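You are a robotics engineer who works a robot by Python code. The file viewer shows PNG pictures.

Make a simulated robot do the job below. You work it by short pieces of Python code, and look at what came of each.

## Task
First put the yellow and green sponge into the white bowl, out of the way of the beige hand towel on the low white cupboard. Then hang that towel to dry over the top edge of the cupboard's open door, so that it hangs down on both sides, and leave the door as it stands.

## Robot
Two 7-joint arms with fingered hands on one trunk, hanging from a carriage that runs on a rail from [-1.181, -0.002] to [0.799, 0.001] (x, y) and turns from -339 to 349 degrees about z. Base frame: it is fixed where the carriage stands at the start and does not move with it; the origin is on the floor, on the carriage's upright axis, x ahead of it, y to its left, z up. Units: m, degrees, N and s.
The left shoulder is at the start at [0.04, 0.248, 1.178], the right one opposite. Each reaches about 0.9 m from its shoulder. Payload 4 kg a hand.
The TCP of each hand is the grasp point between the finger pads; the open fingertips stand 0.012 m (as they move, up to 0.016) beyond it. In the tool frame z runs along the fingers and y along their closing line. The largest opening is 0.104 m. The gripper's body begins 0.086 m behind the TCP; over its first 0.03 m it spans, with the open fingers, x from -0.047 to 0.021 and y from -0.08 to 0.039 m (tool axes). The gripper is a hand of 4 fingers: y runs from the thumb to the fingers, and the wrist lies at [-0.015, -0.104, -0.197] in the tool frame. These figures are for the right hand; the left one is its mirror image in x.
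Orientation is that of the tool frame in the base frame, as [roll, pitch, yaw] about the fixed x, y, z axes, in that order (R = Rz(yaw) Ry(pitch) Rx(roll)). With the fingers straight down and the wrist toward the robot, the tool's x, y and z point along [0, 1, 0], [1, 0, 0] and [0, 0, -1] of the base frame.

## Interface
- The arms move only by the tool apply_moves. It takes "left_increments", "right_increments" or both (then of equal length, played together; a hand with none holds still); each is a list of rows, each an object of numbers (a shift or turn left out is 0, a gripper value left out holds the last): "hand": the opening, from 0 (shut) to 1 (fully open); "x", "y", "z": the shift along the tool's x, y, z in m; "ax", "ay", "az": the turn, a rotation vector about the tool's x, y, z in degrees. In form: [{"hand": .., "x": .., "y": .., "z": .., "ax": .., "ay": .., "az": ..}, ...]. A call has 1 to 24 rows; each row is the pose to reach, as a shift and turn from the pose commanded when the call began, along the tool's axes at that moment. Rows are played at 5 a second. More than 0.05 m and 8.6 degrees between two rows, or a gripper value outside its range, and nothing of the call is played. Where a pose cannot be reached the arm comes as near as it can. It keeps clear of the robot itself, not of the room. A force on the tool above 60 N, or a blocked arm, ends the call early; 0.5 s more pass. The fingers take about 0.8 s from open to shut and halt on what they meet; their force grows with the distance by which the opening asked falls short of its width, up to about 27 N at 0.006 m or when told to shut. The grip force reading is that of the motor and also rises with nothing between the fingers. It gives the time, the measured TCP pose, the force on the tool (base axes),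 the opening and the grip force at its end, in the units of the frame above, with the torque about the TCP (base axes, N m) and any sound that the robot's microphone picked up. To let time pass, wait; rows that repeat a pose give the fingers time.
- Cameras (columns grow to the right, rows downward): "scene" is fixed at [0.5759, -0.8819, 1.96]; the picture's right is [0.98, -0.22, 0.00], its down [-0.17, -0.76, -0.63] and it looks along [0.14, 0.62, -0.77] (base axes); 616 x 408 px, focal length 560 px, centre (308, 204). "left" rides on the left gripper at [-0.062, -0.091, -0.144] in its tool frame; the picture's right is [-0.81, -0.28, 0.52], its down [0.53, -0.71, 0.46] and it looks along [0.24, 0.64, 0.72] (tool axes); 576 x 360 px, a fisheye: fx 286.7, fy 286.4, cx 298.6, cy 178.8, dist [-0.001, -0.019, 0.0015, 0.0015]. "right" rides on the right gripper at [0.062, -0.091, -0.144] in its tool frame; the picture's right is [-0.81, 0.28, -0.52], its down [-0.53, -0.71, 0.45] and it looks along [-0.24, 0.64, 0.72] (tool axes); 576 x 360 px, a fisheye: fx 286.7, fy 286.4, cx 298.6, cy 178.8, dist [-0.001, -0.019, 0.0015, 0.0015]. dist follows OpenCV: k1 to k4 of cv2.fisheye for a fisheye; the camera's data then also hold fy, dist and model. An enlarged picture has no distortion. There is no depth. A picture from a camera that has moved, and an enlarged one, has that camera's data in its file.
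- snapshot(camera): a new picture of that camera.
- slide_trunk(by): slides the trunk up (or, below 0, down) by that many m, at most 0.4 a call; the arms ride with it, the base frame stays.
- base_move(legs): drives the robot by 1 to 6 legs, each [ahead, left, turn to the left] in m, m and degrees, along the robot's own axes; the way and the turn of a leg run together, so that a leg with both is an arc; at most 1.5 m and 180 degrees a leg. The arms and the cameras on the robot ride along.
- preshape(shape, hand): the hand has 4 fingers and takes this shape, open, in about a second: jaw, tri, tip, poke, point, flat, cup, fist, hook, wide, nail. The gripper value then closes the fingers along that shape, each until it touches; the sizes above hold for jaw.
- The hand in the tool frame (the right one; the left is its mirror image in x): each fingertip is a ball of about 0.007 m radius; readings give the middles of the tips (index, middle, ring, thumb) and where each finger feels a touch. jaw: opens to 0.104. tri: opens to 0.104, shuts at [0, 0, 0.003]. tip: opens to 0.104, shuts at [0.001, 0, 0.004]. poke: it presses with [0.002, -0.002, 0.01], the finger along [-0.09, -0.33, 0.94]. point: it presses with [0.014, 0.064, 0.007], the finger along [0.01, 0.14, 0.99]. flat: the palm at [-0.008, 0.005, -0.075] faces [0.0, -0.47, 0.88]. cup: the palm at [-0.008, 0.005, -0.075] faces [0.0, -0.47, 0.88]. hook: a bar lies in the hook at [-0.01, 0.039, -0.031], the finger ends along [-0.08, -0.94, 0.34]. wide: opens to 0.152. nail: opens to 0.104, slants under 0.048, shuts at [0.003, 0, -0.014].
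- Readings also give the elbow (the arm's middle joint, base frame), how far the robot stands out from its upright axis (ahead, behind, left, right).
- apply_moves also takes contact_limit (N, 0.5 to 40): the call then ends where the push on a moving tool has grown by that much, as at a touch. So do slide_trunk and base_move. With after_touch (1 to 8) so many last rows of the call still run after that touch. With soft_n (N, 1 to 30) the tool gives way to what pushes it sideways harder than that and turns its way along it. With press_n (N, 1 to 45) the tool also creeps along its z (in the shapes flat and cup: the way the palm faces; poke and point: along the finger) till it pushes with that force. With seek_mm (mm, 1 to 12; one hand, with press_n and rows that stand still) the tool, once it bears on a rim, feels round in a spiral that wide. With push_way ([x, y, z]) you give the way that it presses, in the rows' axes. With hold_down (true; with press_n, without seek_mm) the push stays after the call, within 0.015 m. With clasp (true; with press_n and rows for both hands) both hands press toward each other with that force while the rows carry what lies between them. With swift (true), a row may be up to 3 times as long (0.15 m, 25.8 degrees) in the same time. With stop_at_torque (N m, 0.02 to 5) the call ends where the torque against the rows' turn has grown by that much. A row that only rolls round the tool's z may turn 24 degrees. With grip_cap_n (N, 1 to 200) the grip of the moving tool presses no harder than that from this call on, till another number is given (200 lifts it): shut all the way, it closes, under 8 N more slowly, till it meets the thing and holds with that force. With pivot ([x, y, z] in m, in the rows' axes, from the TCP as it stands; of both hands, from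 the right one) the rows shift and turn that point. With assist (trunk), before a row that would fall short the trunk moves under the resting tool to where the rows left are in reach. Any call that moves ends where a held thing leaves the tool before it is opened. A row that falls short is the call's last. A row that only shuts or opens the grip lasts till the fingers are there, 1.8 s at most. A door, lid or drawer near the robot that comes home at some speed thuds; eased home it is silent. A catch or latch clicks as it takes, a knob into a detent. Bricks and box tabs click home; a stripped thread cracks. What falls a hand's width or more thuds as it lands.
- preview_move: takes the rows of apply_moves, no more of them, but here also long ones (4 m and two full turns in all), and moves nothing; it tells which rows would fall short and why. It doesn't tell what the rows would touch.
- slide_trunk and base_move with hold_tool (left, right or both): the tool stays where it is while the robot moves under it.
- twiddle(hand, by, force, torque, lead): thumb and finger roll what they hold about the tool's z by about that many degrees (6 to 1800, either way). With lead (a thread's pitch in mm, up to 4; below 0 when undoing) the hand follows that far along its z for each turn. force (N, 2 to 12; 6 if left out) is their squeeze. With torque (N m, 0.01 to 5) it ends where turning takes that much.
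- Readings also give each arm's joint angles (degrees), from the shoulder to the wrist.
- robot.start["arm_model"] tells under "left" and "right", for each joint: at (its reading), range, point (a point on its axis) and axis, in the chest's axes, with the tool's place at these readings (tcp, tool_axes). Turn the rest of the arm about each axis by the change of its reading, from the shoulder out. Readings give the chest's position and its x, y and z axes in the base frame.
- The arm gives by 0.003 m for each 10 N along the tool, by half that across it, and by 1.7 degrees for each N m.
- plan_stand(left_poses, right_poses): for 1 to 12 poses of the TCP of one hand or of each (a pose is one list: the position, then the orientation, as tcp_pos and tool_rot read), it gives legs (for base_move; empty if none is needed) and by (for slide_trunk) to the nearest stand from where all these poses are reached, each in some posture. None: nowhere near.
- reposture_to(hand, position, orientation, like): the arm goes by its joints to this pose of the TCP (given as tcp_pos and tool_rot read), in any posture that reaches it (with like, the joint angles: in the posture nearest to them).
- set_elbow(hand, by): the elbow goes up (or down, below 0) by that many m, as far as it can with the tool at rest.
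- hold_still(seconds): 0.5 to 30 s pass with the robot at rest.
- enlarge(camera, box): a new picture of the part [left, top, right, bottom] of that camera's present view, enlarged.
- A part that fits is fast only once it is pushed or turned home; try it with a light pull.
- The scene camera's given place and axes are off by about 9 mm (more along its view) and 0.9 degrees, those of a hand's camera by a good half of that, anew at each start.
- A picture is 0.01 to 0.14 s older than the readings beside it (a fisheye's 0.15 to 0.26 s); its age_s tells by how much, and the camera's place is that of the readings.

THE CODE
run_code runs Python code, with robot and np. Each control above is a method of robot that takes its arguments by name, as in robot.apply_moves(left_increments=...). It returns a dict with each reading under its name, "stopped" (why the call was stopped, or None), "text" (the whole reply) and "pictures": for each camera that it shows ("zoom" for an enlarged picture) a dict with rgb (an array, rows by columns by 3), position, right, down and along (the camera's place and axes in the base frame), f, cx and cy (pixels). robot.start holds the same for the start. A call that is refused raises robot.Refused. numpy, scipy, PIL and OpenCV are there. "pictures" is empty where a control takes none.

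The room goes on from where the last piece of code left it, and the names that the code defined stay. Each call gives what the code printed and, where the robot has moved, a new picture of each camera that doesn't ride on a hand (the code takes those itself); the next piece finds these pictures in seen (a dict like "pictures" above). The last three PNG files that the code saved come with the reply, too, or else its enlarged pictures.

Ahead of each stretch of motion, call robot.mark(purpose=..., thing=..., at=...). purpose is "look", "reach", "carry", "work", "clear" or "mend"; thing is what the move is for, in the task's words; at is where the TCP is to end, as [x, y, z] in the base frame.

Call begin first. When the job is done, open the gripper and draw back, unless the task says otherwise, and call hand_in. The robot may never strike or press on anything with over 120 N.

Request:
begin()

```text
The code runs in /workdir/runs/start0.
t: 0.0
left_tcp_pos: [0.4815, 0.1916, 1.0976]
left_tool_rot: [-180.0, 0.0, 90.0]
left_ft_force: [-0.4, -0.8, -0.4]
left_ft_torque: [-0.01, 0.04, -0.03]
left_finger_gap: 0.1038
left_grip_force: 0.0
left_shape: jaw
left_fingertips: [[-0.0061, 0.0578, 0.0028], [0.0109, 0.0593, 0.0038], [0.0272, 0.0601, -0.0002], [-0.0002, -0.0585, 0.0024]]
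left_joint angles: [55.6, 39.0, -30.0, 126.9, 48.3, -115.2, 49.5]
left_elbow: [0.2691, 0.4439, 1.0508]
right_tcp_pos: [0.4551, -0.249, 1.0178]
right_tool_rot: [180.0, 0.0, 90.0]
right_ft_force: [-0.1, -0.8, 0.2]
right_ft_torque: [-0.01, 0.03, 0.01]
right_finger_gap: 0.1037
right_grip_force: 0.1
right_shape: jaw
right_fingertips: [[0.0056, 0.0575, 0.0028], [-0.0109, 0.0587, 0.0039], [-0.0279, 0.0591, -0.0002], [-0.0007, -0.0584, 0.0019]]
right_joint angles: [29.2, 45.6, -14.4, 135.7, 42.8, -106.3, 41.2]
right_elbow: [0.1792, -0.4735, 0.9912]
trunk travel left (down, up): [-0.3, 0.463]
robot x, y, heading: [0.0001, 0.0001, -0.2]
stands out: [0.557, 0.094, 0.519, 0.556]
chest position: [-0.0006, 0.0001, 1.1782]
chest axes: [[1.0, 0.0, 0.0], [0.0, 1.0, 0.0], [0.0, 0.0, 1.0]]
at 0 s; pictures: scene
```

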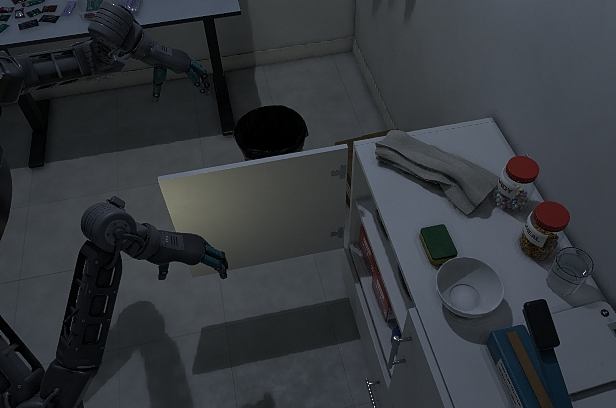

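```python
from PIL import Image
import cv2
def save(p,name,scale=1,gamma=0.6):
    a=p['rgb'].astype(np.float32)/255
    a=(a**gamma*255).clip(0,255).astype(np.uint8)
    im=Image.fromarray(a)
    if scale!=1: im=im.resize((int(im.width*scale),int(im.height*scale)),Image.LANCZOS)
    im.save(name)
print(robot.start.keys())
S0=robot.snapshot(camera='scene')['pictures']['scene']
print({k:v for k,v in S0.items() if k!='rgb'})
save(S0,'s0.png',2)
L0=robot.snapshot(camera='left')['pictures']['left']; R0=robot.snapshot(camera='right')['pictures']['right']
save(L0,'l0.png',2); save(R0,'r0.png',2)
print({k:v for k,v in L0.items() if k!='rgb'})
print({k:v for k,v in R0.items() if k!='rgb'})
print(robot.start['arm_model'])
```

```text
dict_keys(['stopped', 'text', 't', 'left_tcp_pos', 'left_tool_rot', 'left_ft_force', 'left_ft_torque', 'left_finger_gap', 'left_grip_force', 'left_shape', 'left_fingertips', 'left_joint angles', 'left_elbow', 'right_tcp_pos', 'right_tool_rot', 'right_ft_force', 'right_ft_torque', 'right_finger_gap', 'right_grip_force', 'right_shape', 'right_fingertips', 'right_joint angles', 'right_elbow', 'trunk travel left (down, up)', 'robot x, y, heading', 'stands out', 'chest position', 'chest axes', 'pictures', 'arm_model'])
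{'position': array([ 0.5759, -0.8819,  1.96  ]), 'right': array([ 0.976 , -0.2176,  0.    ]), 'down': array([-0.1686, -0.7561, -0.6324]), 'along': array([ 0.1376,  0.6172, -0.7747]), 'f': 560.5, 'cx': 308.0, 'cy': 204.0, 'age_s': 0.107}
{'position': array([0.389 , 0.1298, 1.2414]), 'right': array([-0.2751, -0.8102, -0.5175]), 'down': array([-0.7137,  0.5328, -0.4547]), 'along': array([ 0.6441,  0.2442, -0.7248]), 'f': 286.7, 'cx': 298.6, 'cy': 178.8, 'fy': 286.4, 'dist': array([-0.001 , -0.019 ,  0.0015,  0.0015]), 'model': 'fisheye', 'age_s': 0.198}
{'position': array([ 0.3639, -0.1854,  1.1586]), 'right': array([ 0.2754, -0.8104,  0.5171]), 'down': array([-0.7134, -0.5328, -0.455 ]), 'along': array([ 0.6443, -0.2436, -0.725 ]), 'f': 286.7, 'cx': 298.6, 'cy': 178.8, 'fy': 286.4, 'dist': array([-0.001 , -0.019 ,  0.0015,  0.0015]), 'model': 'fisheye', 'age_s': 0.19}
{'left': {'at': [55.62, 38.95, -29.98, 126.87, 48.29, -115.17, 49.48], 'range': [[-66.0, 170.0], [-23.0, 147.0], [-147.0, 147.0], [2.0, 144.0], [-164.0, 164.0], [-115.0, 115.0], [-172.0, 172.0]], 'point': [[0.04, 0.1765, 0.0], [0.04, 0.2483, 0.0], [0.1025, 0.3095, -0.0427], [0.2713, 0.4403, -0.126], [0.3249, 0.3712, -0.0488], [0.376, 0.2067, 0.1169], [0.4091, 0.2067, 0.073]], 'axis': [[0.0, -1.0, 0.0], [0.5647, 0.0, 0.8253], [-0.6418, -0.6287, 0.4392], [0.1672, -0.6736, -0.7199], [-0.2137, 0.688, -0.6935], [-0.6072, -0.6497, -0.4574], [-0.6018, 0.0, 0.7987]], 'slides': [False, False, False, False, False, False, False], 'tcp': [0.4804, 0.1917, -0.0803], 'tool_axes': [[0.0, 1.0, 0.0], [1.0, 0.0, -0.0001], [-0.0001, 0.0, -1.0]]}, 'right': {'at': [29.2, 45.59, -14.37, 135.65, 42.81, -106.34, 41.2], 'range': [[-66.0, 170.0], [-23.0, 147.0], [-147.0, 147.0], [2.0, 144.0], [-164.0, 164.0], [-115.0, 115.0], [-172.0,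 172.0]], 'point': [[0.04, -0.1765, 0.0], [0.04, -0.2483, 0.0], [0.0732, -0.3178, -0.0594], [0.1794, -0.4747, -0.1884], [0.2531, -0.4151, -0.1204], [0.3505, -0.264, 0.0371], [0.3836, -0.264, -0.0069]], 'axis': [[0.0, -1.0, 0.0], [-0.8729, 0.0, -0.4878], [0.3414, -0.7144, -0.6109], [-0.1209, -0.6779, 0.7252], [0.4075, 0.6323, 0.6589], [0.5265, -0.7522, 0.3962], [0.6014, 0.0001, -0.7989]], 'slides': [False, False, False, False, False, False, False], 'tcp': [0.4548, -0.249, -0.1602], 'tool_axes': [[-0.0003, 1.0, -0.0001], [1.0, 0.0003, -0.0005], [-0.0005, -0.0001, -1.0]]}}
at 0 s; pictures: s0.png, l0.png, r0.png
```

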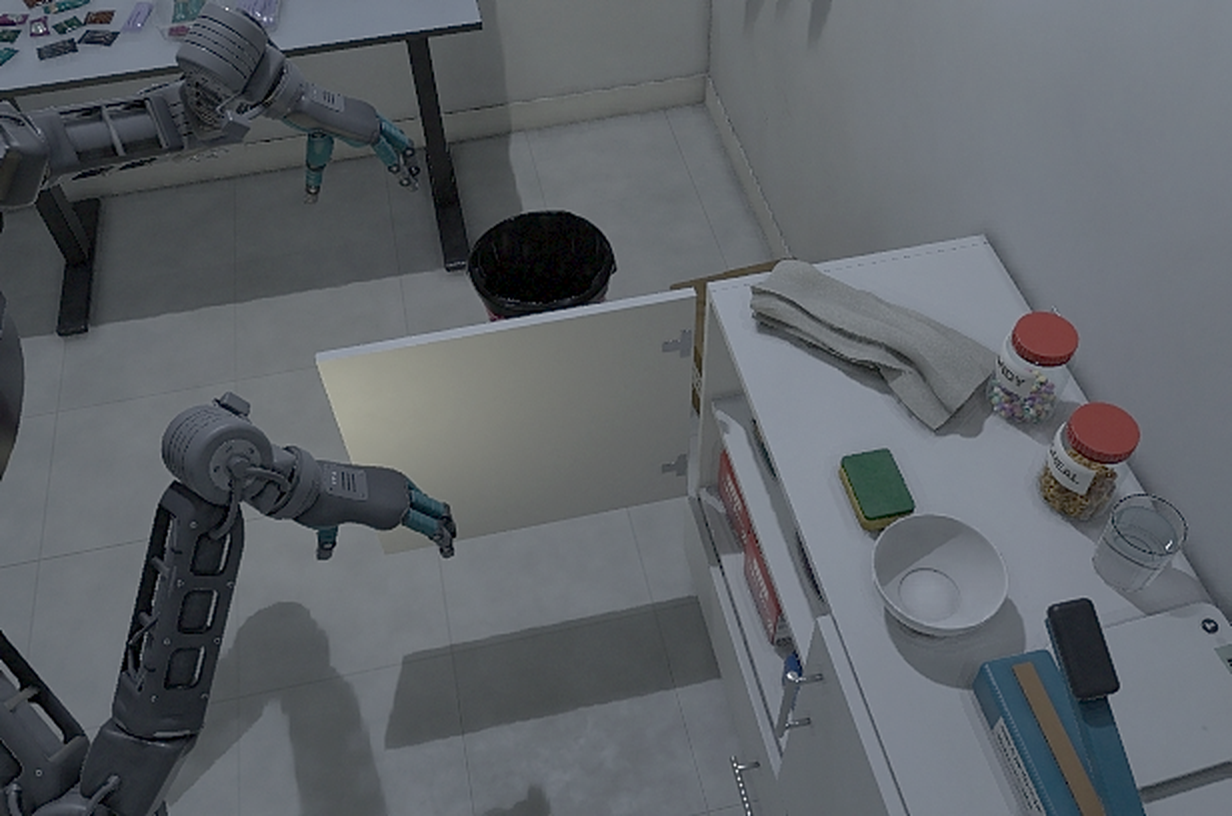

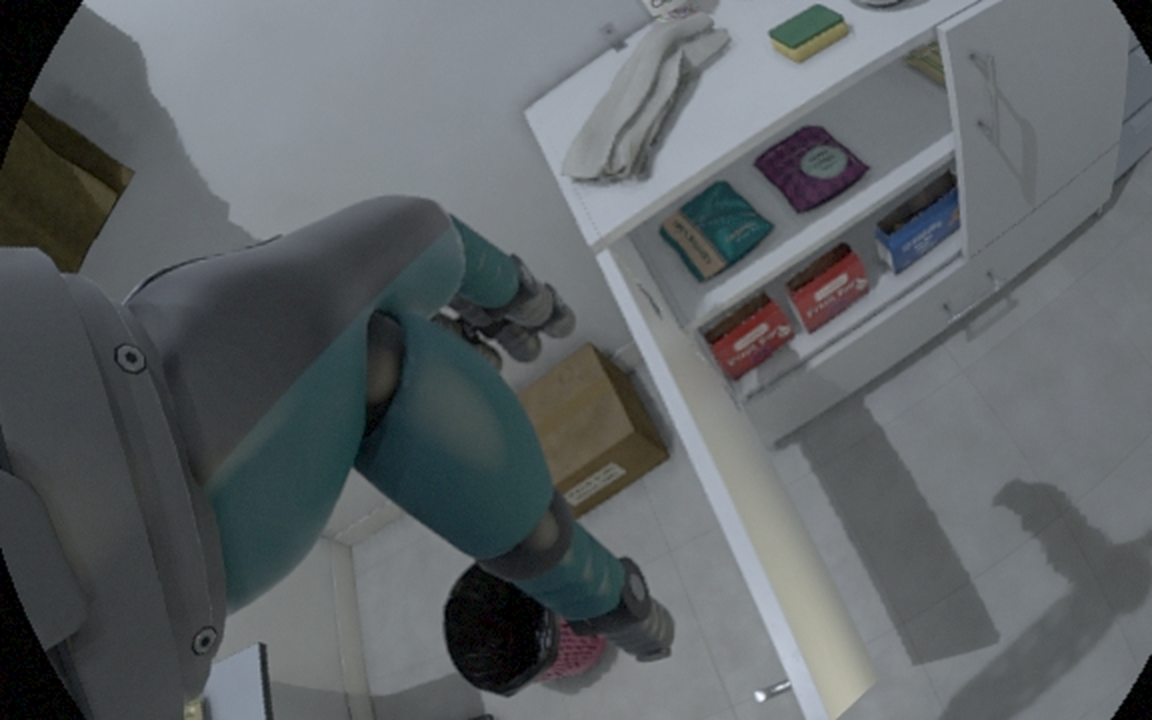

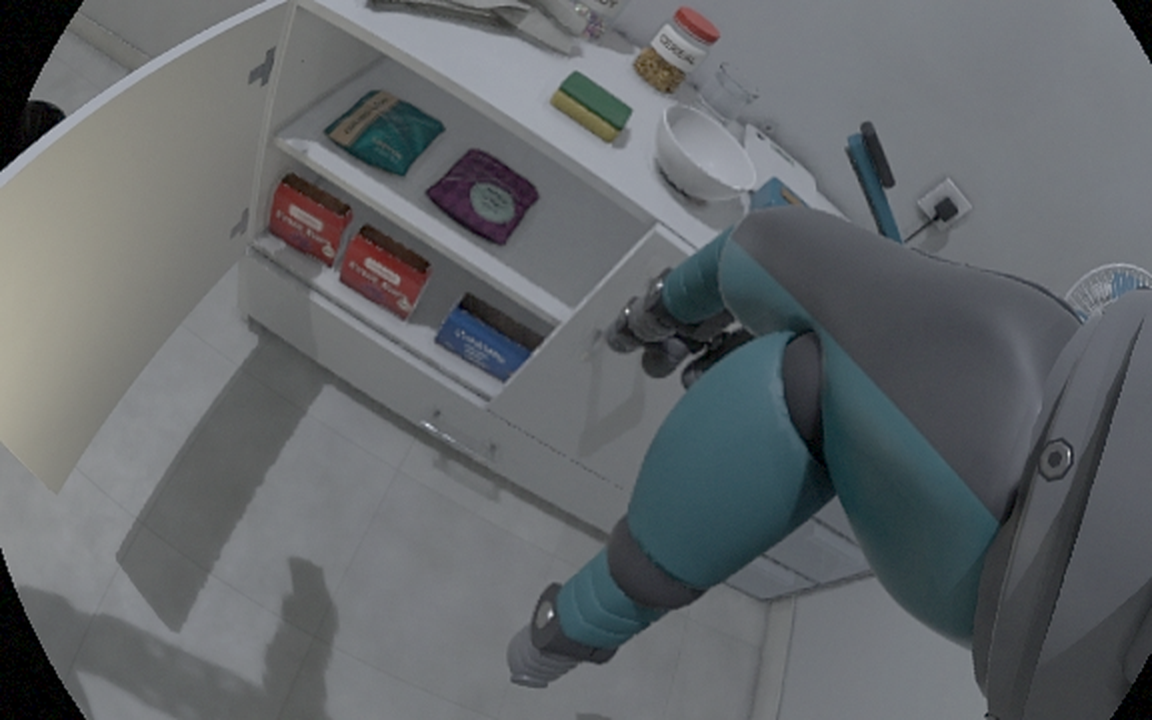

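```python
def zoom(cam,box,name,scale=1,gamma=0.6):
    p=robot.enlarge(camera=cam,box=box)['pictures']['zoom']
    save(p,name,scale,gamma); print(name,p['rgb'].shape,{k:(np.round(v,4) if k!='model' else v) for k,v in p.items() if k!='rgb'})
    return p
Z1=zoom('scene',[335,105,535,238],'z1.png',2)
Z2=zoom('scene',[395,205,555,325],'z2.png',2)
Z3=zoom('scene',[140,110,380,290],'z3.png',2)
```

```text
z1.png (408, 616, 3) {'position': array([ 0.5759, -0.8819,  1.96  ]), 'right': array([ 0.976 , -0.2176,  0.    ]), 'down': array([-0.1686, -0.7561, -0.6324]), 'along': array([ 0.1376,  0.6172, -0.7747]), 'f': np.float64(1719.4), 'cx': np.float64(-81.6), 'cy': np.float64(303.7), 'age_s': np.float64(0.107)}
z2.png (408, 616, 3) {'position': array([ 0.5759, -0.8819,  1.96  ]), 'right': array([ 0.976 , -0.2176,  0.    ]), 'down': array([-0.1686, -0.7561, -0.6324]), 'along': array([ 0.1376,  0.6172, -0.7747]), 'f': np.float64(1905.7), 'cx': np.float64(-259.8), 'cy': np.float64(-3.4), 'age_s': np.float64(0.107)}
z3.png (408, 616, 3) {'position': array([ 0.5759, -0.8819,  1.96  ]), 'right': array([ 0.976 , -0.2176,  0.    ]), 'down': array([-0.1686, -0.7561, -0.6324]), 'along': array([ 0.1376,  0.6172, -0.7747]), 'f': np.float64(1270.4), 'cx': np.float64(416.8), 'cy': np.float64(213.1), 'age_s': np.float64(0.107)}
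at 0 s; pictures: z1.png, z2.png, z3.png
```

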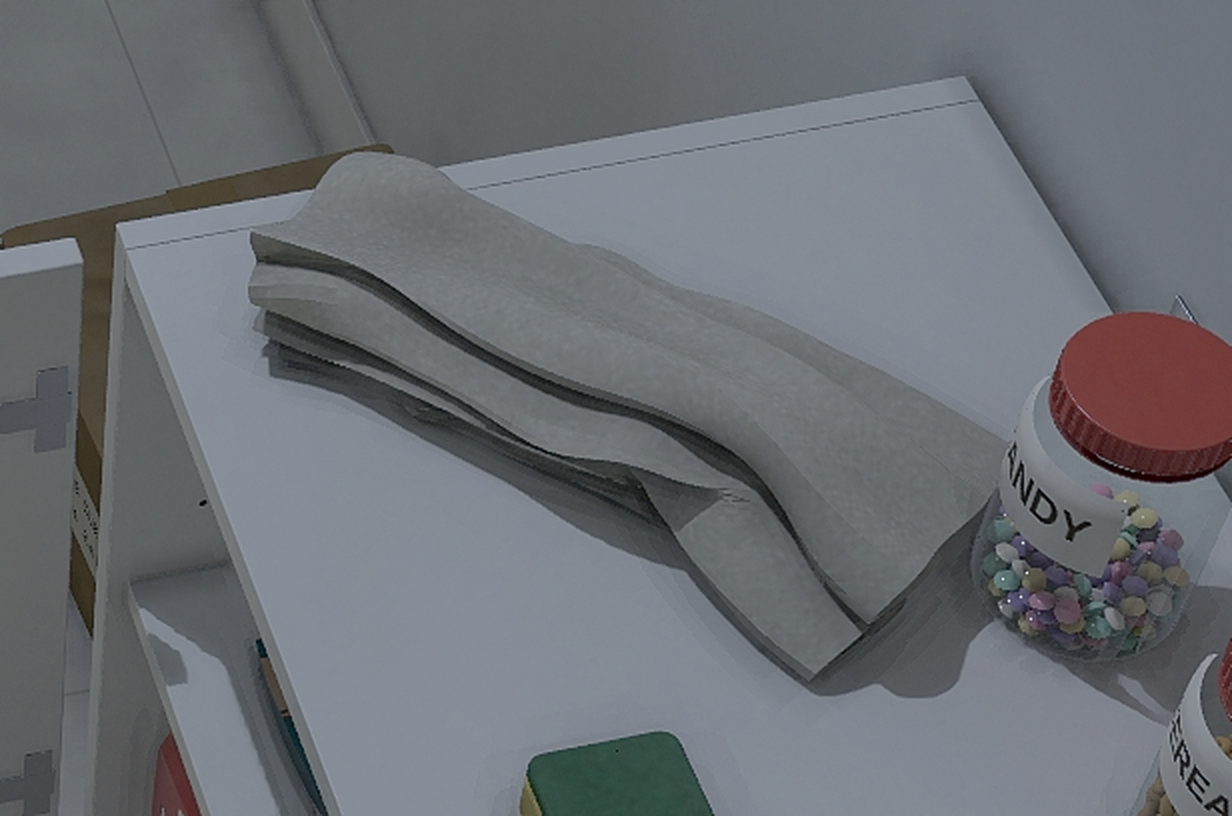

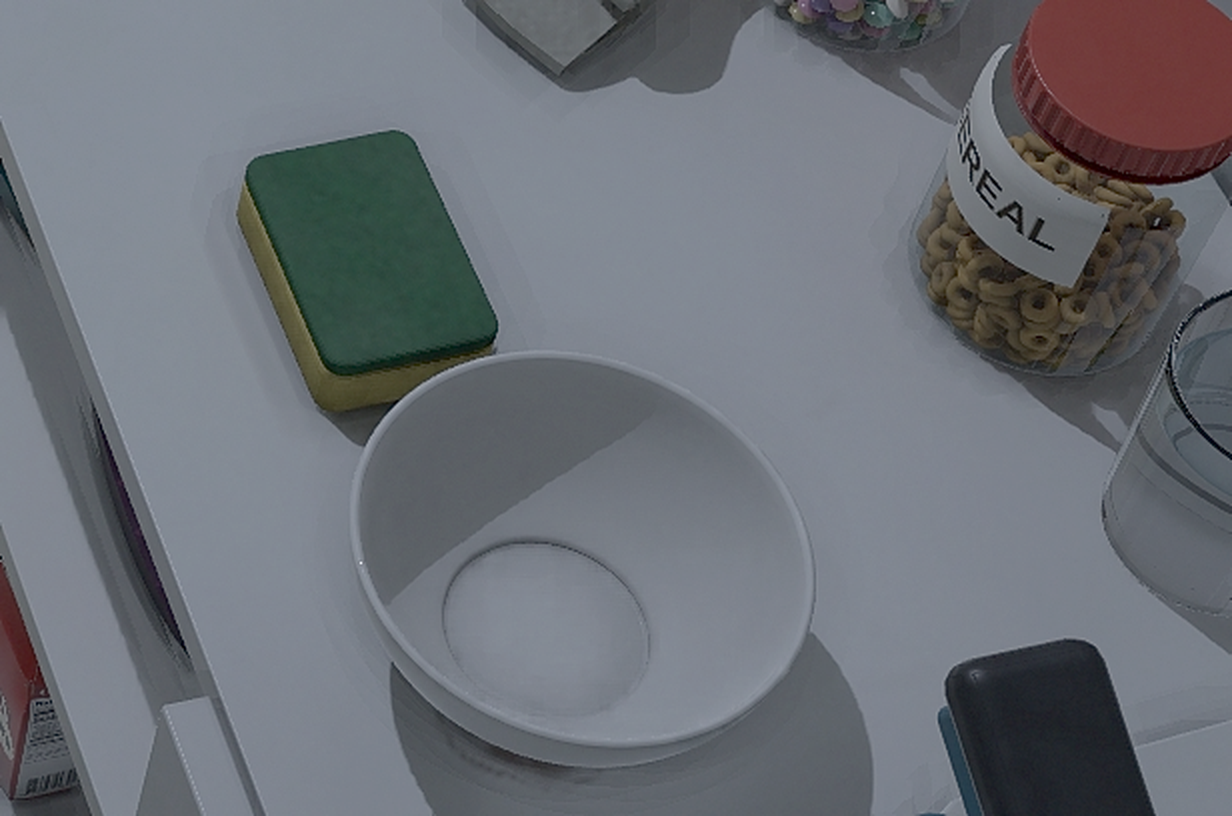

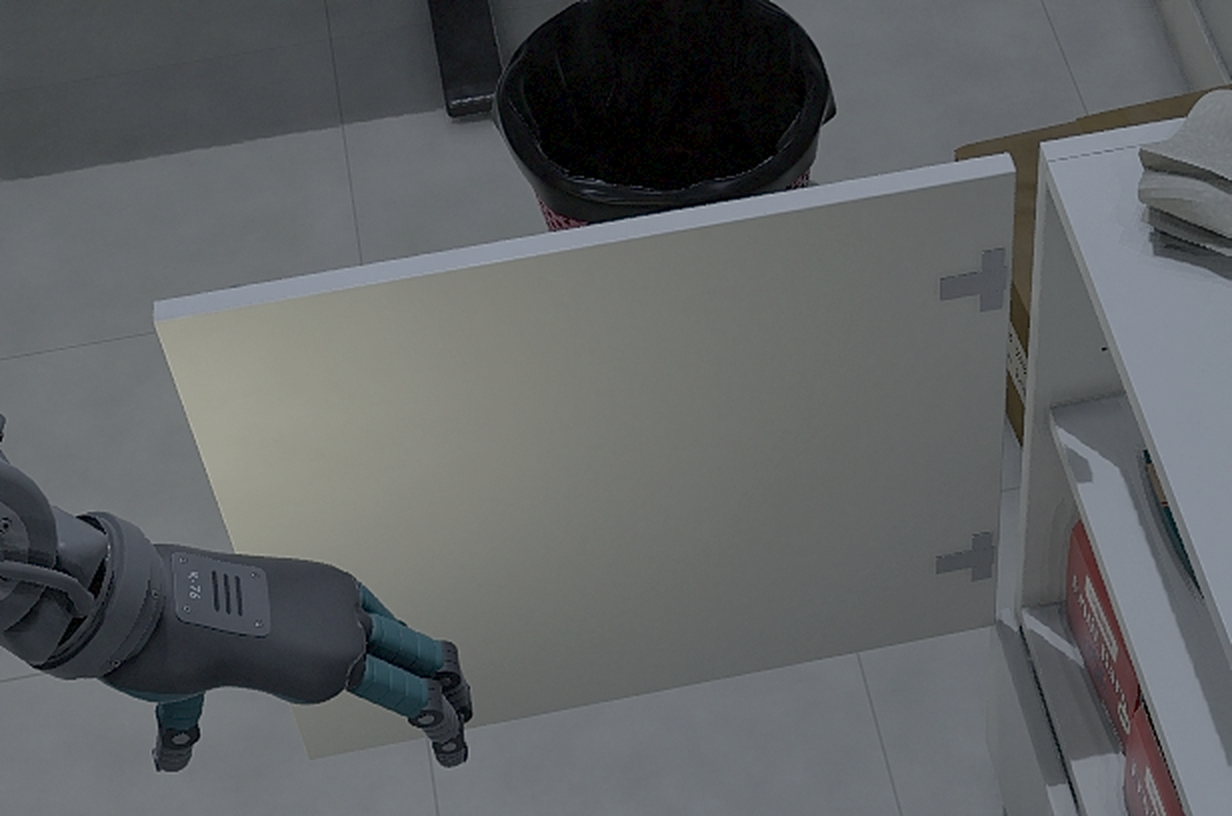

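```python
ZL1=zoom('left',[255,0,455,135],'zl1.png',2,0.8)
ZR1=zoom('right',[130,0,400,130],'zr1.png',2,0.8)
ZL2=zoom('left',[260,100,500,360],'zl2.png',2,0.8)
```

```text
zl1.png (576, 576, 3) {'position': array([0.389 , 0.1298, 1.2414]), 'right': array([-0.2751, -0.8102, -0.5175]), 'down': array([-0.7137,  0.5328, -0.4547]), 'along': array([ 0.6441,  0.2442, -0.7248]), 'f': np.float64(634.9), 'cx': np.float64(112.8), 'cy': np.float64(602.1), 'age_s': np.float64(0.198)}
zr1.png (576, 576, 3) {'position': array([ 0.3639, -0.1854,  1.1586]), 'right': array([ 0.2754, -0.8104,  0.5171]), 'down': array([-0.7134, -0.5328, -0.455 ]), 'along': array([ 0.6443, -0.2436, -0.725 ]), 'f': np.float64(464.2), 'cx': np.float64(374.6), 'cy': np.float64(526.8), 'age_s': np.float64(0.19)}
zl2.png (576, 576, 3) {'position': array([0.389 , 0.1298, 1.2414]), 'right': array([-0.2751, -0.8102, -0.5175]), 'down': array([-0.7137,  0.5328, -0.4547]), 'along': array([ 0.6441,  0.2442, -0.7248]), 'f': np.float64(442.6), 'cx': np.float64(88.1), 'cy': np.float64(153.0), 'age_s': np.float64(0.198)}
at 0 s; pictures: zl1.png, zr1.png, zl2.png
```

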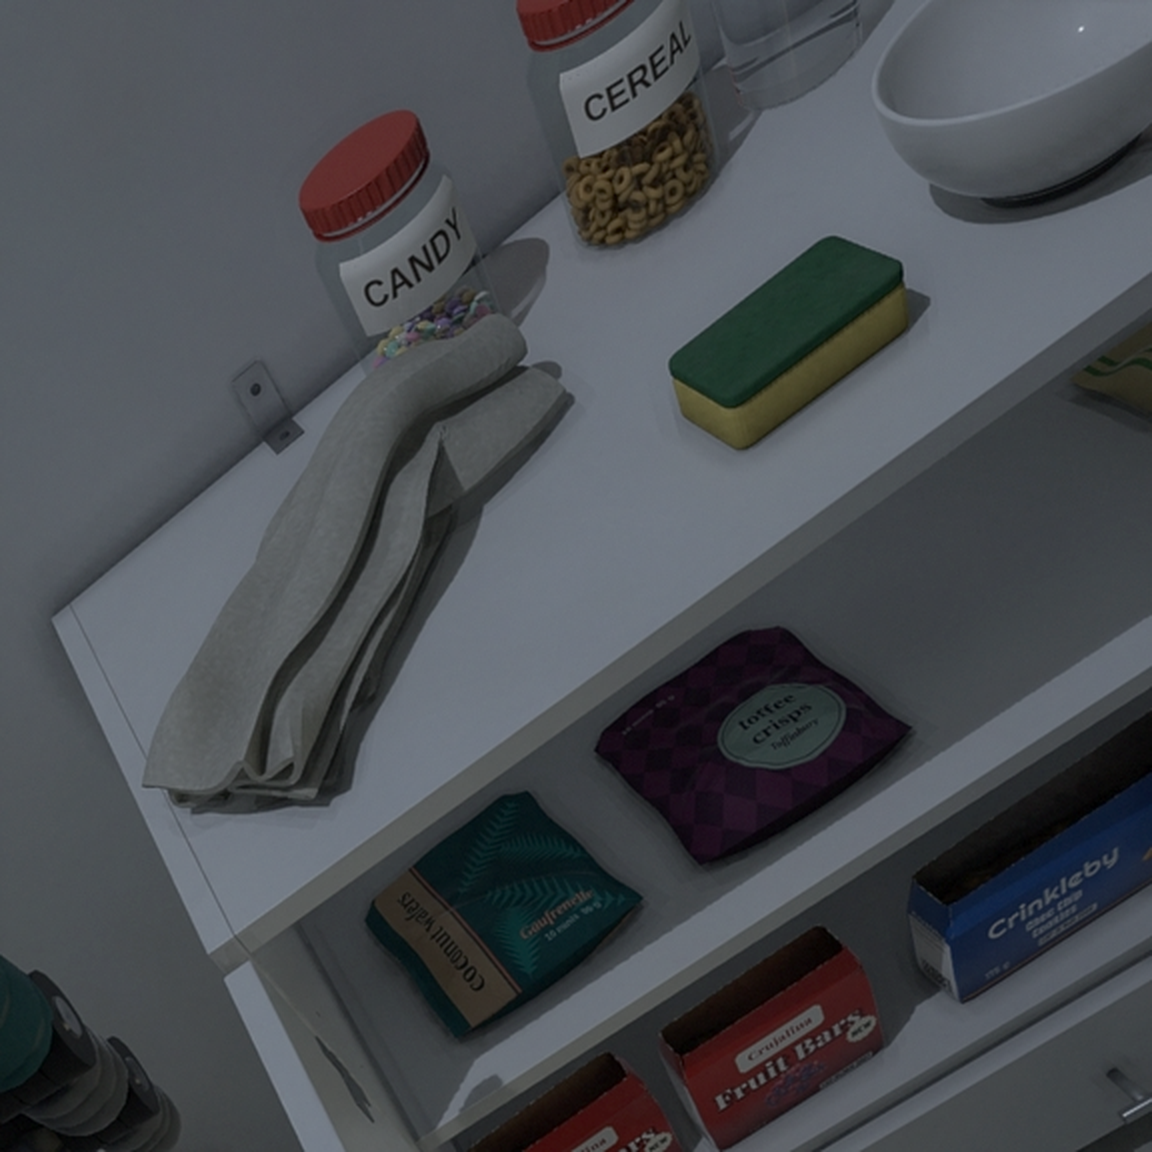

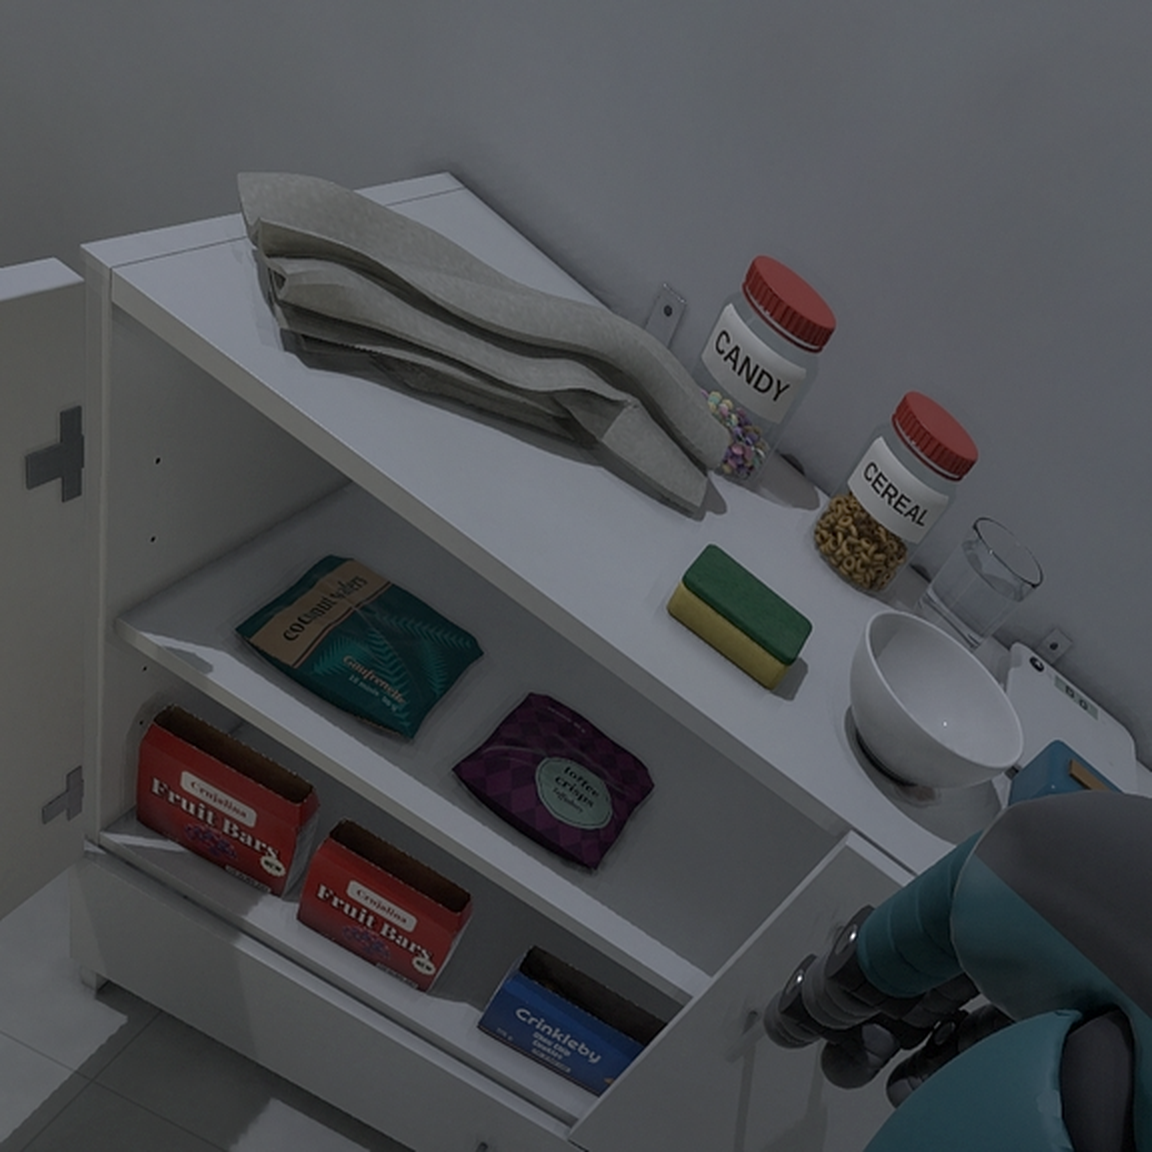

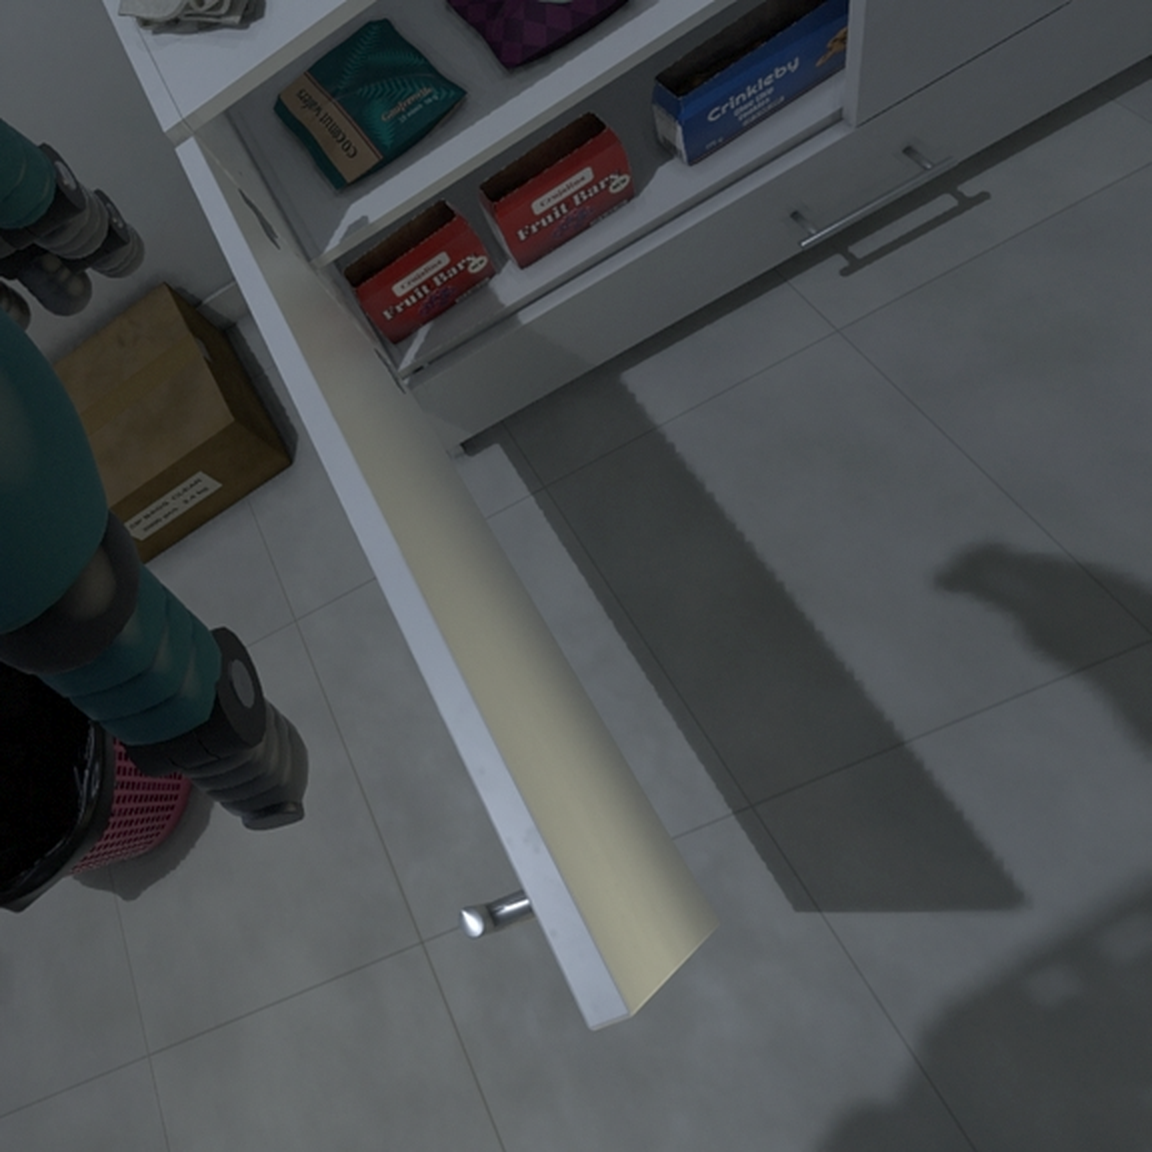

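```python
def ray(p,u,v,s=2):
    u=(u+0.5)/s-0.5; v=(v+0.5)/s-0.5
    if p.get('model')=='fisheye':
        K=np.array([[p['f'],0,p['cx']],[0,p['fy'],p['cy']],[0,0,1.]])
        x,y=cv2.fisheye.undistortPoints(np.array([[[u,v]]],float),K,np.array(p['dist']))[0,0]
    else:
        x=(u-p['cx'])/p['f']; y=(v-p['cy'])/p['f']
    d=np.array(p['along'])+x*np.array(p['right'])+y*np.array(p['down'])
    return np.array(p['position']),d/np.linalg.norm(d)
def tri(*obs):
    A=np.zeros((3,3));b=np.zeros(3);rs=[ray(*o) for o in obs]
    for o,d in rs:
        M=np.eye(3)-np.outer(d,d);A+=M;b+=M@o
    X=np.linalg.solve(A,b)
    return np.round(X,4),[round(float(np.linalg.norm(np.cross(X-o,d))),4) for o,d in rs]
def onz(p,u,v,z,s=2):
    o,d=ray(p,u,v,s); return np.round(o+d*(z-o[2])/d[2],4)
def proj(p,X,s=2):
    q=np.array(X)-p['position']; c=np.array([q@p['right'],q@p['down'],q@p['along']])
    if p.get('model')=='fisheye':
        r=np.hypot(c[0],c[1]);th=np.arctan2(r,c[2]);k=p['dist'];td=th*(1+k[0]*th**2+k[1]*th**4+k[2]*th**6+k[3]*th**8)
        u=p['cx']+p['f']*td*c[0]/r; v=p['cy']+p['fy']*td*c[1]/r
    else:
        u=p['cx']+p['f']*c[0]/c[2]; v=p['cy']+p['f']*c[1]/c[2]
    return np.array([(u+.5)*s-.5,(v+.5)*s-.5])
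pts={'cup FL':[(Z1,117,224),(ZL1,208,953),(ZR1,80,246)],
'cup BL':[(Z1,964,76),(ZL1,52,621),(ZR1,447,172)],
'door hinge in':[(Z1,82,262),(ZL1,251,961),(ZR1,84,283)],
'door hinge out':[(Z1,76,238),(ZL1,225,975),(ZR1,55,259)],
'door free in':[(Z3,155,321),(ZL2,631,1016)],
'door free out':[(Z3,153,301),(ZL2,592,1030)],
'door free bot':[(Z3,311,759),(ZL2,718,924),(R0,57,492)],
'sp F+':[(Z2,245,160),(ZL1,730,408),(ZR1,682,580)],
'sp B+':[(Z2,410,128),(ZL1,668,365),(ZR1,711,543)],
'sp B-':[(Z2,500,335),(ZL1,832,235),(ZR1,813,625)],
'sp F-':[(Z2,330,372),(ZL1,907,268),(ZR1,787,662)],
'towel corner near':[(Z1,812,677),(ZL1,566,391),(ZR1,700,508)],
'towel tip':[(Z1,252,233),(ZL1,243,765),(ZR1,260,220)],
'door2 corner':[(Z2,164,706),(ZR1,851,832)],
'candy lid':[(Z1,1160,380),(ZL1,360,160),(ZR1,795,290)],
}
for k,o in pts.items(): print(k,*tri(*o), '| hands:', tri(*[q for q in o if q[0]['position'][2]<1.9])[0] if len(o)>2 else '')
```

```text
cup FL [0.961  0.2506 0.7819] [0.0112, 0.012, 0.0155] | hands: [0.9318 0.2362 0.7971]
cup BL [1.4039 0.2518 0.7868] [0.0115, 0.0128, 0.017] | hands: [1.3697 0.24   0.7956]
door hinge in [0.9378 0.231  0.779 ] [0.0122, 0.0121, 0.0155] | hands: [0.9095 0.2173 0.7938]
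door hinge out [0.9392 0.2479 0.7796] [0.0116, 0.0124, 0.0162] | hands: [0.9091 0.2329 0.796 ]
door free in [0.3807 0.2157 0.7961] [0.0145, 0.0145] | hands: 
door free out [0.3807 0.231  0.7976] [0.0144, 0.0144] | hands: 
door free bot [0.378  0.2198 0.2741] [0.0305, 0.0063, 0.0254] | hands: [0.3631 0.215  0.2815]
sp F+ [ 1.0273 -0.1279  0.8194] [0.0149, 0.01, 0.0148] | hands: [ 1.0104 -0.1305  0.8224]
sp B+ [ 1.0915 -0.1285  0.8224] [0.0142, 0.0105, 0.0143] | hands: [ 1.07   -0.1302  0.8274]
sp B- [ 1.0878 -0.2239  0.825 ] [0.0138, 0.0097, 0.0144] | hands: [ 1.0714 -0.2247  0.8275]
sp F- [ 1.0241 -0.2225  0.8223] [0.0131, 0.0109, 0.0152] | hands: [ 1.0039 -0.2215  0.828 ]
towel corner near [ 1.1697 -0.1003  0.802 ] [0.0126, 0.0098, 0.0145] | hands: [ 1.1526 -0.1028  0.805 ]
towel tip [1.0008 0.1741 0.8422] [0.0099, 0.0108, 0.0132] | hands: [0.9728 0.164  0.8535]
door2 corner [ 0.939  -0.3166  0.7858] [0.0097, 0.0097] | hands: 
candy lid [ 1.3038 -0.0726  0.9278] [0.0113, 0.0116, 0.0148] | hands: [ 1.2736 -0.0744  0.9319]
at 0 s; pictures: none, as the robot has not moved
```

```python
from scipy.spatial.transform import Rotation as Rot
from PIL import ImageDraw
def pose(r,h): return np.array(r[h+'_tcp_pos']),Rot.from_euler('xyz',r[h+'_tool_rot'],degrees=True).as_matrix()
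def tips(r,h):
    p,R=pose(r,h); return [p+R@np.array(t) for t in r[h+'_fingertips']]
def over(p,Xs,name,s=2,gamma=0.6):
    save(p,name,s,gamma); im=Image.open(name); d=ImageDraw.Draw(im)
    for i,X in enumerate(Xs):
        u,v=proj(p,X,s); d.ellipse([u-3,v-3,u+3,v+3],outline=(255,0,0)); d.text((u+5,v),str(i),fill=(255,255,0))
    im.save(name)
ZA=zoom('scene',[135,45,235,111],'za.png',2)
ZB=zoom('scene',[145,225,245,291],'zb.png',2)
over(ZA,tips(robot.start,'left'),'za.png'); over(ZB,tips(robot.start,'right'),'zb.png')
print([proj(ZA,X).round() for X in tips(robot.start,'left')],[proj(ZB,X).round() for X in tips(robot.start,'right')])
```

```text
za.png (408, 616, 3) {'position': array([ 0.5759, -0.8819,  1.96  ]), 'right': array([ 0.976 , -0.2176,  0.    ]), 'down': array([-0.1686, -0.7561, -0.6324]), 'along': array([ 0.1376,  0.6172, -0.7747]), 'f': np.float64(3452.6), 'cx': np.float64(1065.7), 'cy': np.float64(980.2), 'age_s': np.float64(0.107)}
zb.png (408, 616, 3) {'position': array([ 0.5759, -0.8819,  1.96  ]), 'right': array([ 0.976 , -0.2176,  0.    ]), 'down': array([-0.1686, -0.7561, -0.6324]), 'along': array([ 0.1376,  0.6172, -0.7747]), 'f': np.float64(3452.6), 'cx': np.float64(1004.1), 'cy': np.float64(-128.6), 'age_s': np.float64(0.107)}
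[array([734., 638.]), array([735., 584.]), array([728., 515.]), array([116., 703.])] [array([768., 519.]), array([788., 606.]), array([798., 681.]), array([ 42., 683.])]
at 0 s; pictures: za.png, zb.png
```

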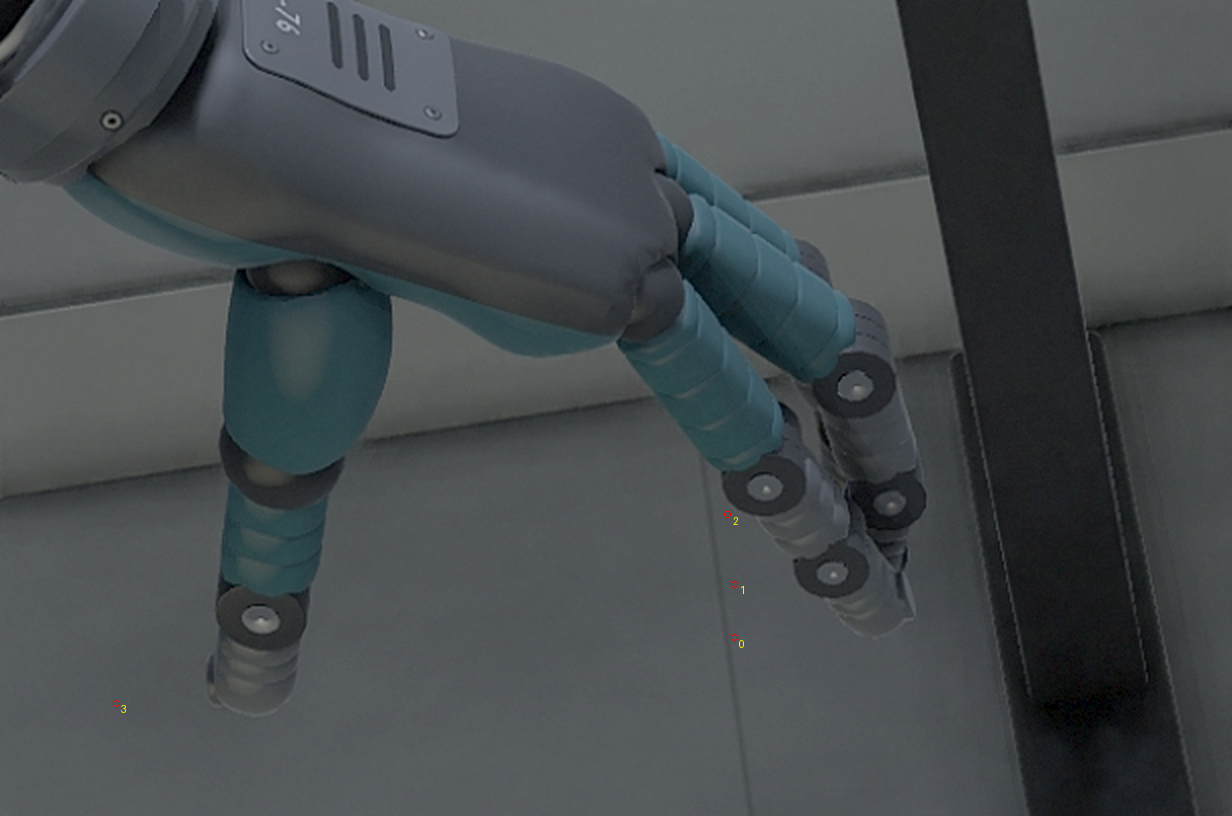

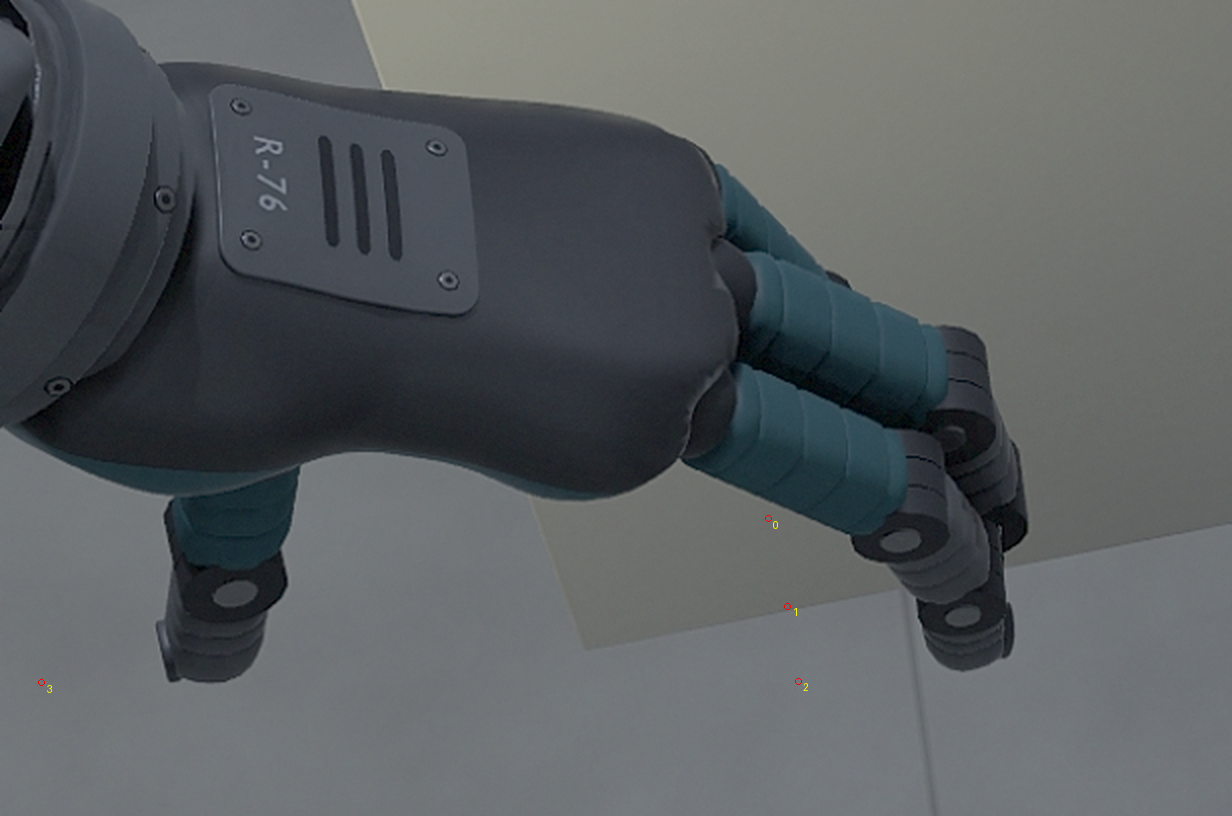

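```python
from scipy.optimize import least_squares
def camid(p):
    return p.get('cam') or ('scene' if p['position'][2]>1.9 else ('left' if p['position'][1]>0 else 'right'))
CAL={'scene':np.zeros(6),'left':np.zeros(6),'right':np.zeros(6)}
def corr(p,cal=None):
    cal=cal or CAL; c=cal[camid(p)]
    M=np.array([p['right'],p['down'],p['along']]).T
    M2=M@Rot.from_rotvec(c[3:]).as_matrix()
    q=dict(p); q['position']=np.array(p['position'])+M@c[:3]; q['right'],q['down'],q['along']=M2.T
    return q
tl=tips(robot.start,'left');tr=tips(robot.start,'right')
known=[(ZA,255,680,tl[3]),(ZA,873,606,tl[0]),(ZB,216,643,tr[3]),(ZB,966,635,tr[2])]
pts2={k:v for k,v in pts.items() if k not in('candy lid',)}
pts2['door free bot']=[(Z3,311,759),(ZL2,718,924),(R0,57,492),(ZB,585,649)]
pts2['shelf']=[(Z1,130,582),(ZR1,115,622),(ZL1,418,1141)]
pts2['door2 bot']=[(ZL2,857,128),(ZR1,568,1136)]
def BA(pts2,known,verbose=True):
    names=list(pts2); X0=np.array([tri(*pts2[k])[0] for k in names])
    def res(x):
        cal={'scene':x[:6],'left':x[6:12],'right':x[12:18]}; X=x[18:].reshape(-1,3); r=[]
        for c,sp,sr in(('scene',.007,.6),('left',.0035,.35),('right',.0035,.35)):
            r+=list(cal[c][:3]/sp)+list(cal[c][3:]/np.radians(sr))
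        for k,Xi in zip(names,X):
            for p,u,v in pts2[k]:
                o,d=ray(corr(p,cal),u,v); r+=list(np.cross(Xi-o,d)/(0.002 if k[:2] in('sp','to') else 0.0012))
        for p,u,v,Xi in known:
            o,d=ray(corr(p,cal),u,v); r+=list(np.cross(Xi-o,d)/0.0015)
        g=dict(zip(names,X))
        r.append((g['cup FL'][2]-g['cup BL'][2])/0.001); r.append((g['door hinge in'][2]-g['door free in'][2])/.001); r.append((g['door hinge out'][2]-g['door free out'][2])/.001)
        r+=list((g['door free in'][:2]-g['door free bot'][:2])/.001)
        return np.array(r)
    s=least_squares(res,np.r_[np.zeros(18),X0.ravel()],loss='soft_l1',f_scale=2,x_scale=0.01)
    x=s.x; CAL.update({'scene':x[:6],'left':x[6:12],'right':x[12:18]})
    for c in CAL: print(c,(CAL[c][:3]*1000).round(1),np.degrees(CAL[c][3:]).round(2))
    print('cost',s.cost)
def T(*obs): return tri(*[(corr(o[0]),)+tuple(o[1:]) for o in obs])
def Zp(p,u,v,z,s=2): return onz(corr(p),u,v,z,s)
BA(pts2,known)
for k,o in {**pts,**pts2}.items(): print(k,*T(*o))
```

```text
scene [ 0.3 -1.2 -0.4] [-0.5  -1.25  0.68]
left [0.3 4.  0.5] [-0.31  0.53  0.31]
right [ 4.5 -0.3 -0.4] [0.31 0.11 0.37]
cost 22.062655343108496
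cup FL [0.9261 0.2316 0.8006] [0.0002, 0.0004, 0.0002]
cup BL [1.3536 0.2316 0.801 ] [0.0003, 0.0005, 0.0006]
door hinge in [0.9042 0.2133 0.7975] [0.0005, 0.0001, 0.0005]
door hinge out [0.9052 0.2292 0.7985] [0.0002, 0.0007, 0.0008]
door free in [0.36   0.2146 0.7975] [0.0004, 0.0004]
door free out [0.3601 0.2297 0.7995] [0.0003, 0.0003]
door free bot [0.3609 0.2153 0.2837] [0.0002, 0.0004, 0.0011, 0.001]
sp F+ [ 0.9979 -0.1312  0.8285] [0.0019, 0.0008, 0.0022]
sp B+ [ 1.0603 -0.132   0.8311] [0.0012, 0.0011, 0.0009]
sp B- [ 1.0582 -0.225   0.8324] [0.0006, 0.0005, 0.0009]
sp F- [ 0.9963 -0.2234  0.83  ] [0.0005, 0.0013, 0.0012]
towel corner near [ 1.1352 -0.1051  0.8116] [0.0008, 0.0015, 0.0016]
towel tip [0.9671 0.1596 0.8558] [0.0008, 0.0012, 0.0016]
door2 corner [ 0.9059 -0.3211  0.8059] [0.0023, 0.0023]
candy lid [ 1.2671 -0.0786  0.9324] [0.0004, 0.0009, 0.0008]
shelf [0.9373 0.2122 0.5485] [0.002, 0.0033, 0.0021]
door2 bot [ 0.9057 -0.3204  0.2849] [0.0007, 0.0007]
at 0 s; pictures: none, as the robot has not moved
```

```python
rimS=[(353,520),(375,430),(440,372),(540,352),(660,380),(770,470),(813,570),(790,665),(720,725),(620,745),(500,722),(400,640)]
rimR=[(866,635),(885,612),(940,628),(1000,683),(1022,740),(1003,768),(950,755),(890,700)]
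rimL=[(875,85),(900,35),(885,112),(940,126),(1020,112),(1100,78)]
def res(x):
    r=[]
    for p,L in((Z2,rimS),(ZR1,rimR),(ZL1,rimL)):
        for u,v in L:
            q=Zp(p,u,v,x[2]); r.append(np.hypot(q[0]-x[0],q[1]-x[1])-x[3])
    return r
import functools
def onz(p,u,v,z,s=2):
    o,d=ray(p,u,v,s); return o+d*(z-o[2])/d[2]
s=least_squares(res,[1.05,-.35,.87,.08]); print(s.x,np.round(s.fun,4))
print('bowl bottom',Zp(Z2,546,628,.808),Zp(Z2,444,618,.808),Zp(Z2,648,640,.808))
def ortho(p,z,xr,yr,res=0.001):
    p=corr(p); xs=np.arange(xr[1],xr[0],-res); ys=np.arange(yr[1],yr[0],-res)
    X,Y=np.meshgrid(xs,ys,indexing='ij'); P=np.stack([X,Y,np.full_like(X,z)],-1)-p['position']
    c=np.stack([P@p['right'],P@p['down'],P@p['along']],-1)
    if p.get('model')=='fisheye':
        r=np.hypot(c[...,0],c[...,1]);th=np.arctan2(r,c[...,2]);k=p['dist'];td=th*(1+k[0]*th**2+k[1]*th**4+k[2]*th**6+k[3]*th**8)
        u=p['cx']+p['f']*td*c[...,0]/r; v=p['cy']+p['fy']*td*c[...,1]/r
    else:
        u=p['cx']+p['f']*c[...,0]/c[...,2]; v=p['cy']+p['f']*c[...,1]/c[...,2]
    im=cv2.remap(p['rgb'],u.astype(np.float32),v.astype(np.float32),cv2.INTER_CUBIC)
    im=Image.fromarray(((im/255.)**0.6*255).astype(np.uint8)); d=ImageDraw.Draw(im)
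    for x in np.arange(np.ceil(xr[0]*20)/20,xr[1],.05):
        d.line([0,(xr[1]-x)/res,im.width,(xr[1]-x)/res],fill=(255,255,0) if abs(x*10-round(x*10))<.01 else (90,90,0)); d.text((2,(xr[1]-x)/res),'%.2f'%x,fill=(255,0,0))
    for y in np.arange(np.ceil(yr[0]*20)/20,yr[1],.05):
        d.line([(yr[1]-y)/res,0,(yr[1]-y)/res,im.height],fill=(255,255,0) if abs(y*10-round(y*10))<.01 else (90,90,0)); d.text(((yr[1]-y)/res+2,2),'%.2f'%y,fill=(255,0,0))
    return im
ZC=zoom('scene',[330,100,616,408],'zc.png')
ortho(ZC,.83,(.85,1.4),(-.7,.3),.0008).save('o1.png')
ortho(Z1,.83,(.88,1.35),(-.2,.3),.0005).save('o2.png')
for nm,o in {'top corner':[(ZL1,143,786),(ZR1,238,174)],'bottom near':[(Z1,268,375),(ZL1,318,798),(ZR1,283,346)],'pleat2':[(Z1,249,293),(ZL1,280,782),(ZR1,283,300)],'fold':[(Z1,722,490),(ZL1,441,432),(ZR1,634,405)],'fold2':[(Z1,678,532),(ZL1,456,487),(ZR1,602,440)]}.items(): print(nm,*T(*o))
```

```text
[ 1.03645262 -0.32818947  0.86877818  0.07512586] [-0.0029 -0.0008  0.0006 -0.     -0.0008 -0.0015 -0.0002 -0.0006 -0.0015
 -0.0027 -0.0019 -0.0036 -0.0027 -0.0023  0.0028  0.0066  0.     -0.
  0.0045  0.0038 -0.0004 -0.0009 -0.0006  0.0001  0.0025  0.0027]
bowl bottom [ 1.03920512 -0.32539049  0.808     ] [ 1.00709801 -0.31396584  0.808     ] [ 1.07084261 -0.33747041  0.808     ]
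zc.png (408, 616, 3) {'position': array([ 0.5759, -0.8819,  1.96  ]), 'right': array([ 0.976 , -0.2176,  0.    ]), 'down': array([-0.1686, -0.7561, -0.6324]), 'along': array([ 0.1376,  0.6172, -0.7747]), 'f': np.float64(742.5), 'cx': np.float64(208.0), 'cy': np.float64(137.8), 'age_s': np.float64(0.107)}
top corner [1.0385 0.2166 0.8363] [0.0002, 0.0002]
bottom near [0.9727 0.1353 0.7986] [0.0094, 0.0064, 0.0039]
pleat2 [0.9668 0.1459 0.8293] [0.0033, 0.0049, 0.0059]
fold [ 1.1186 -0.0301  0.8486] [0.0019, 0.0022, 0.0037]
fold2 [ 1.1068 -0.0234  0.82  ] [0.0018, 0.0036, 0.0026]
at 0 s; pictures: zc.png, o1.png, o2.png
```

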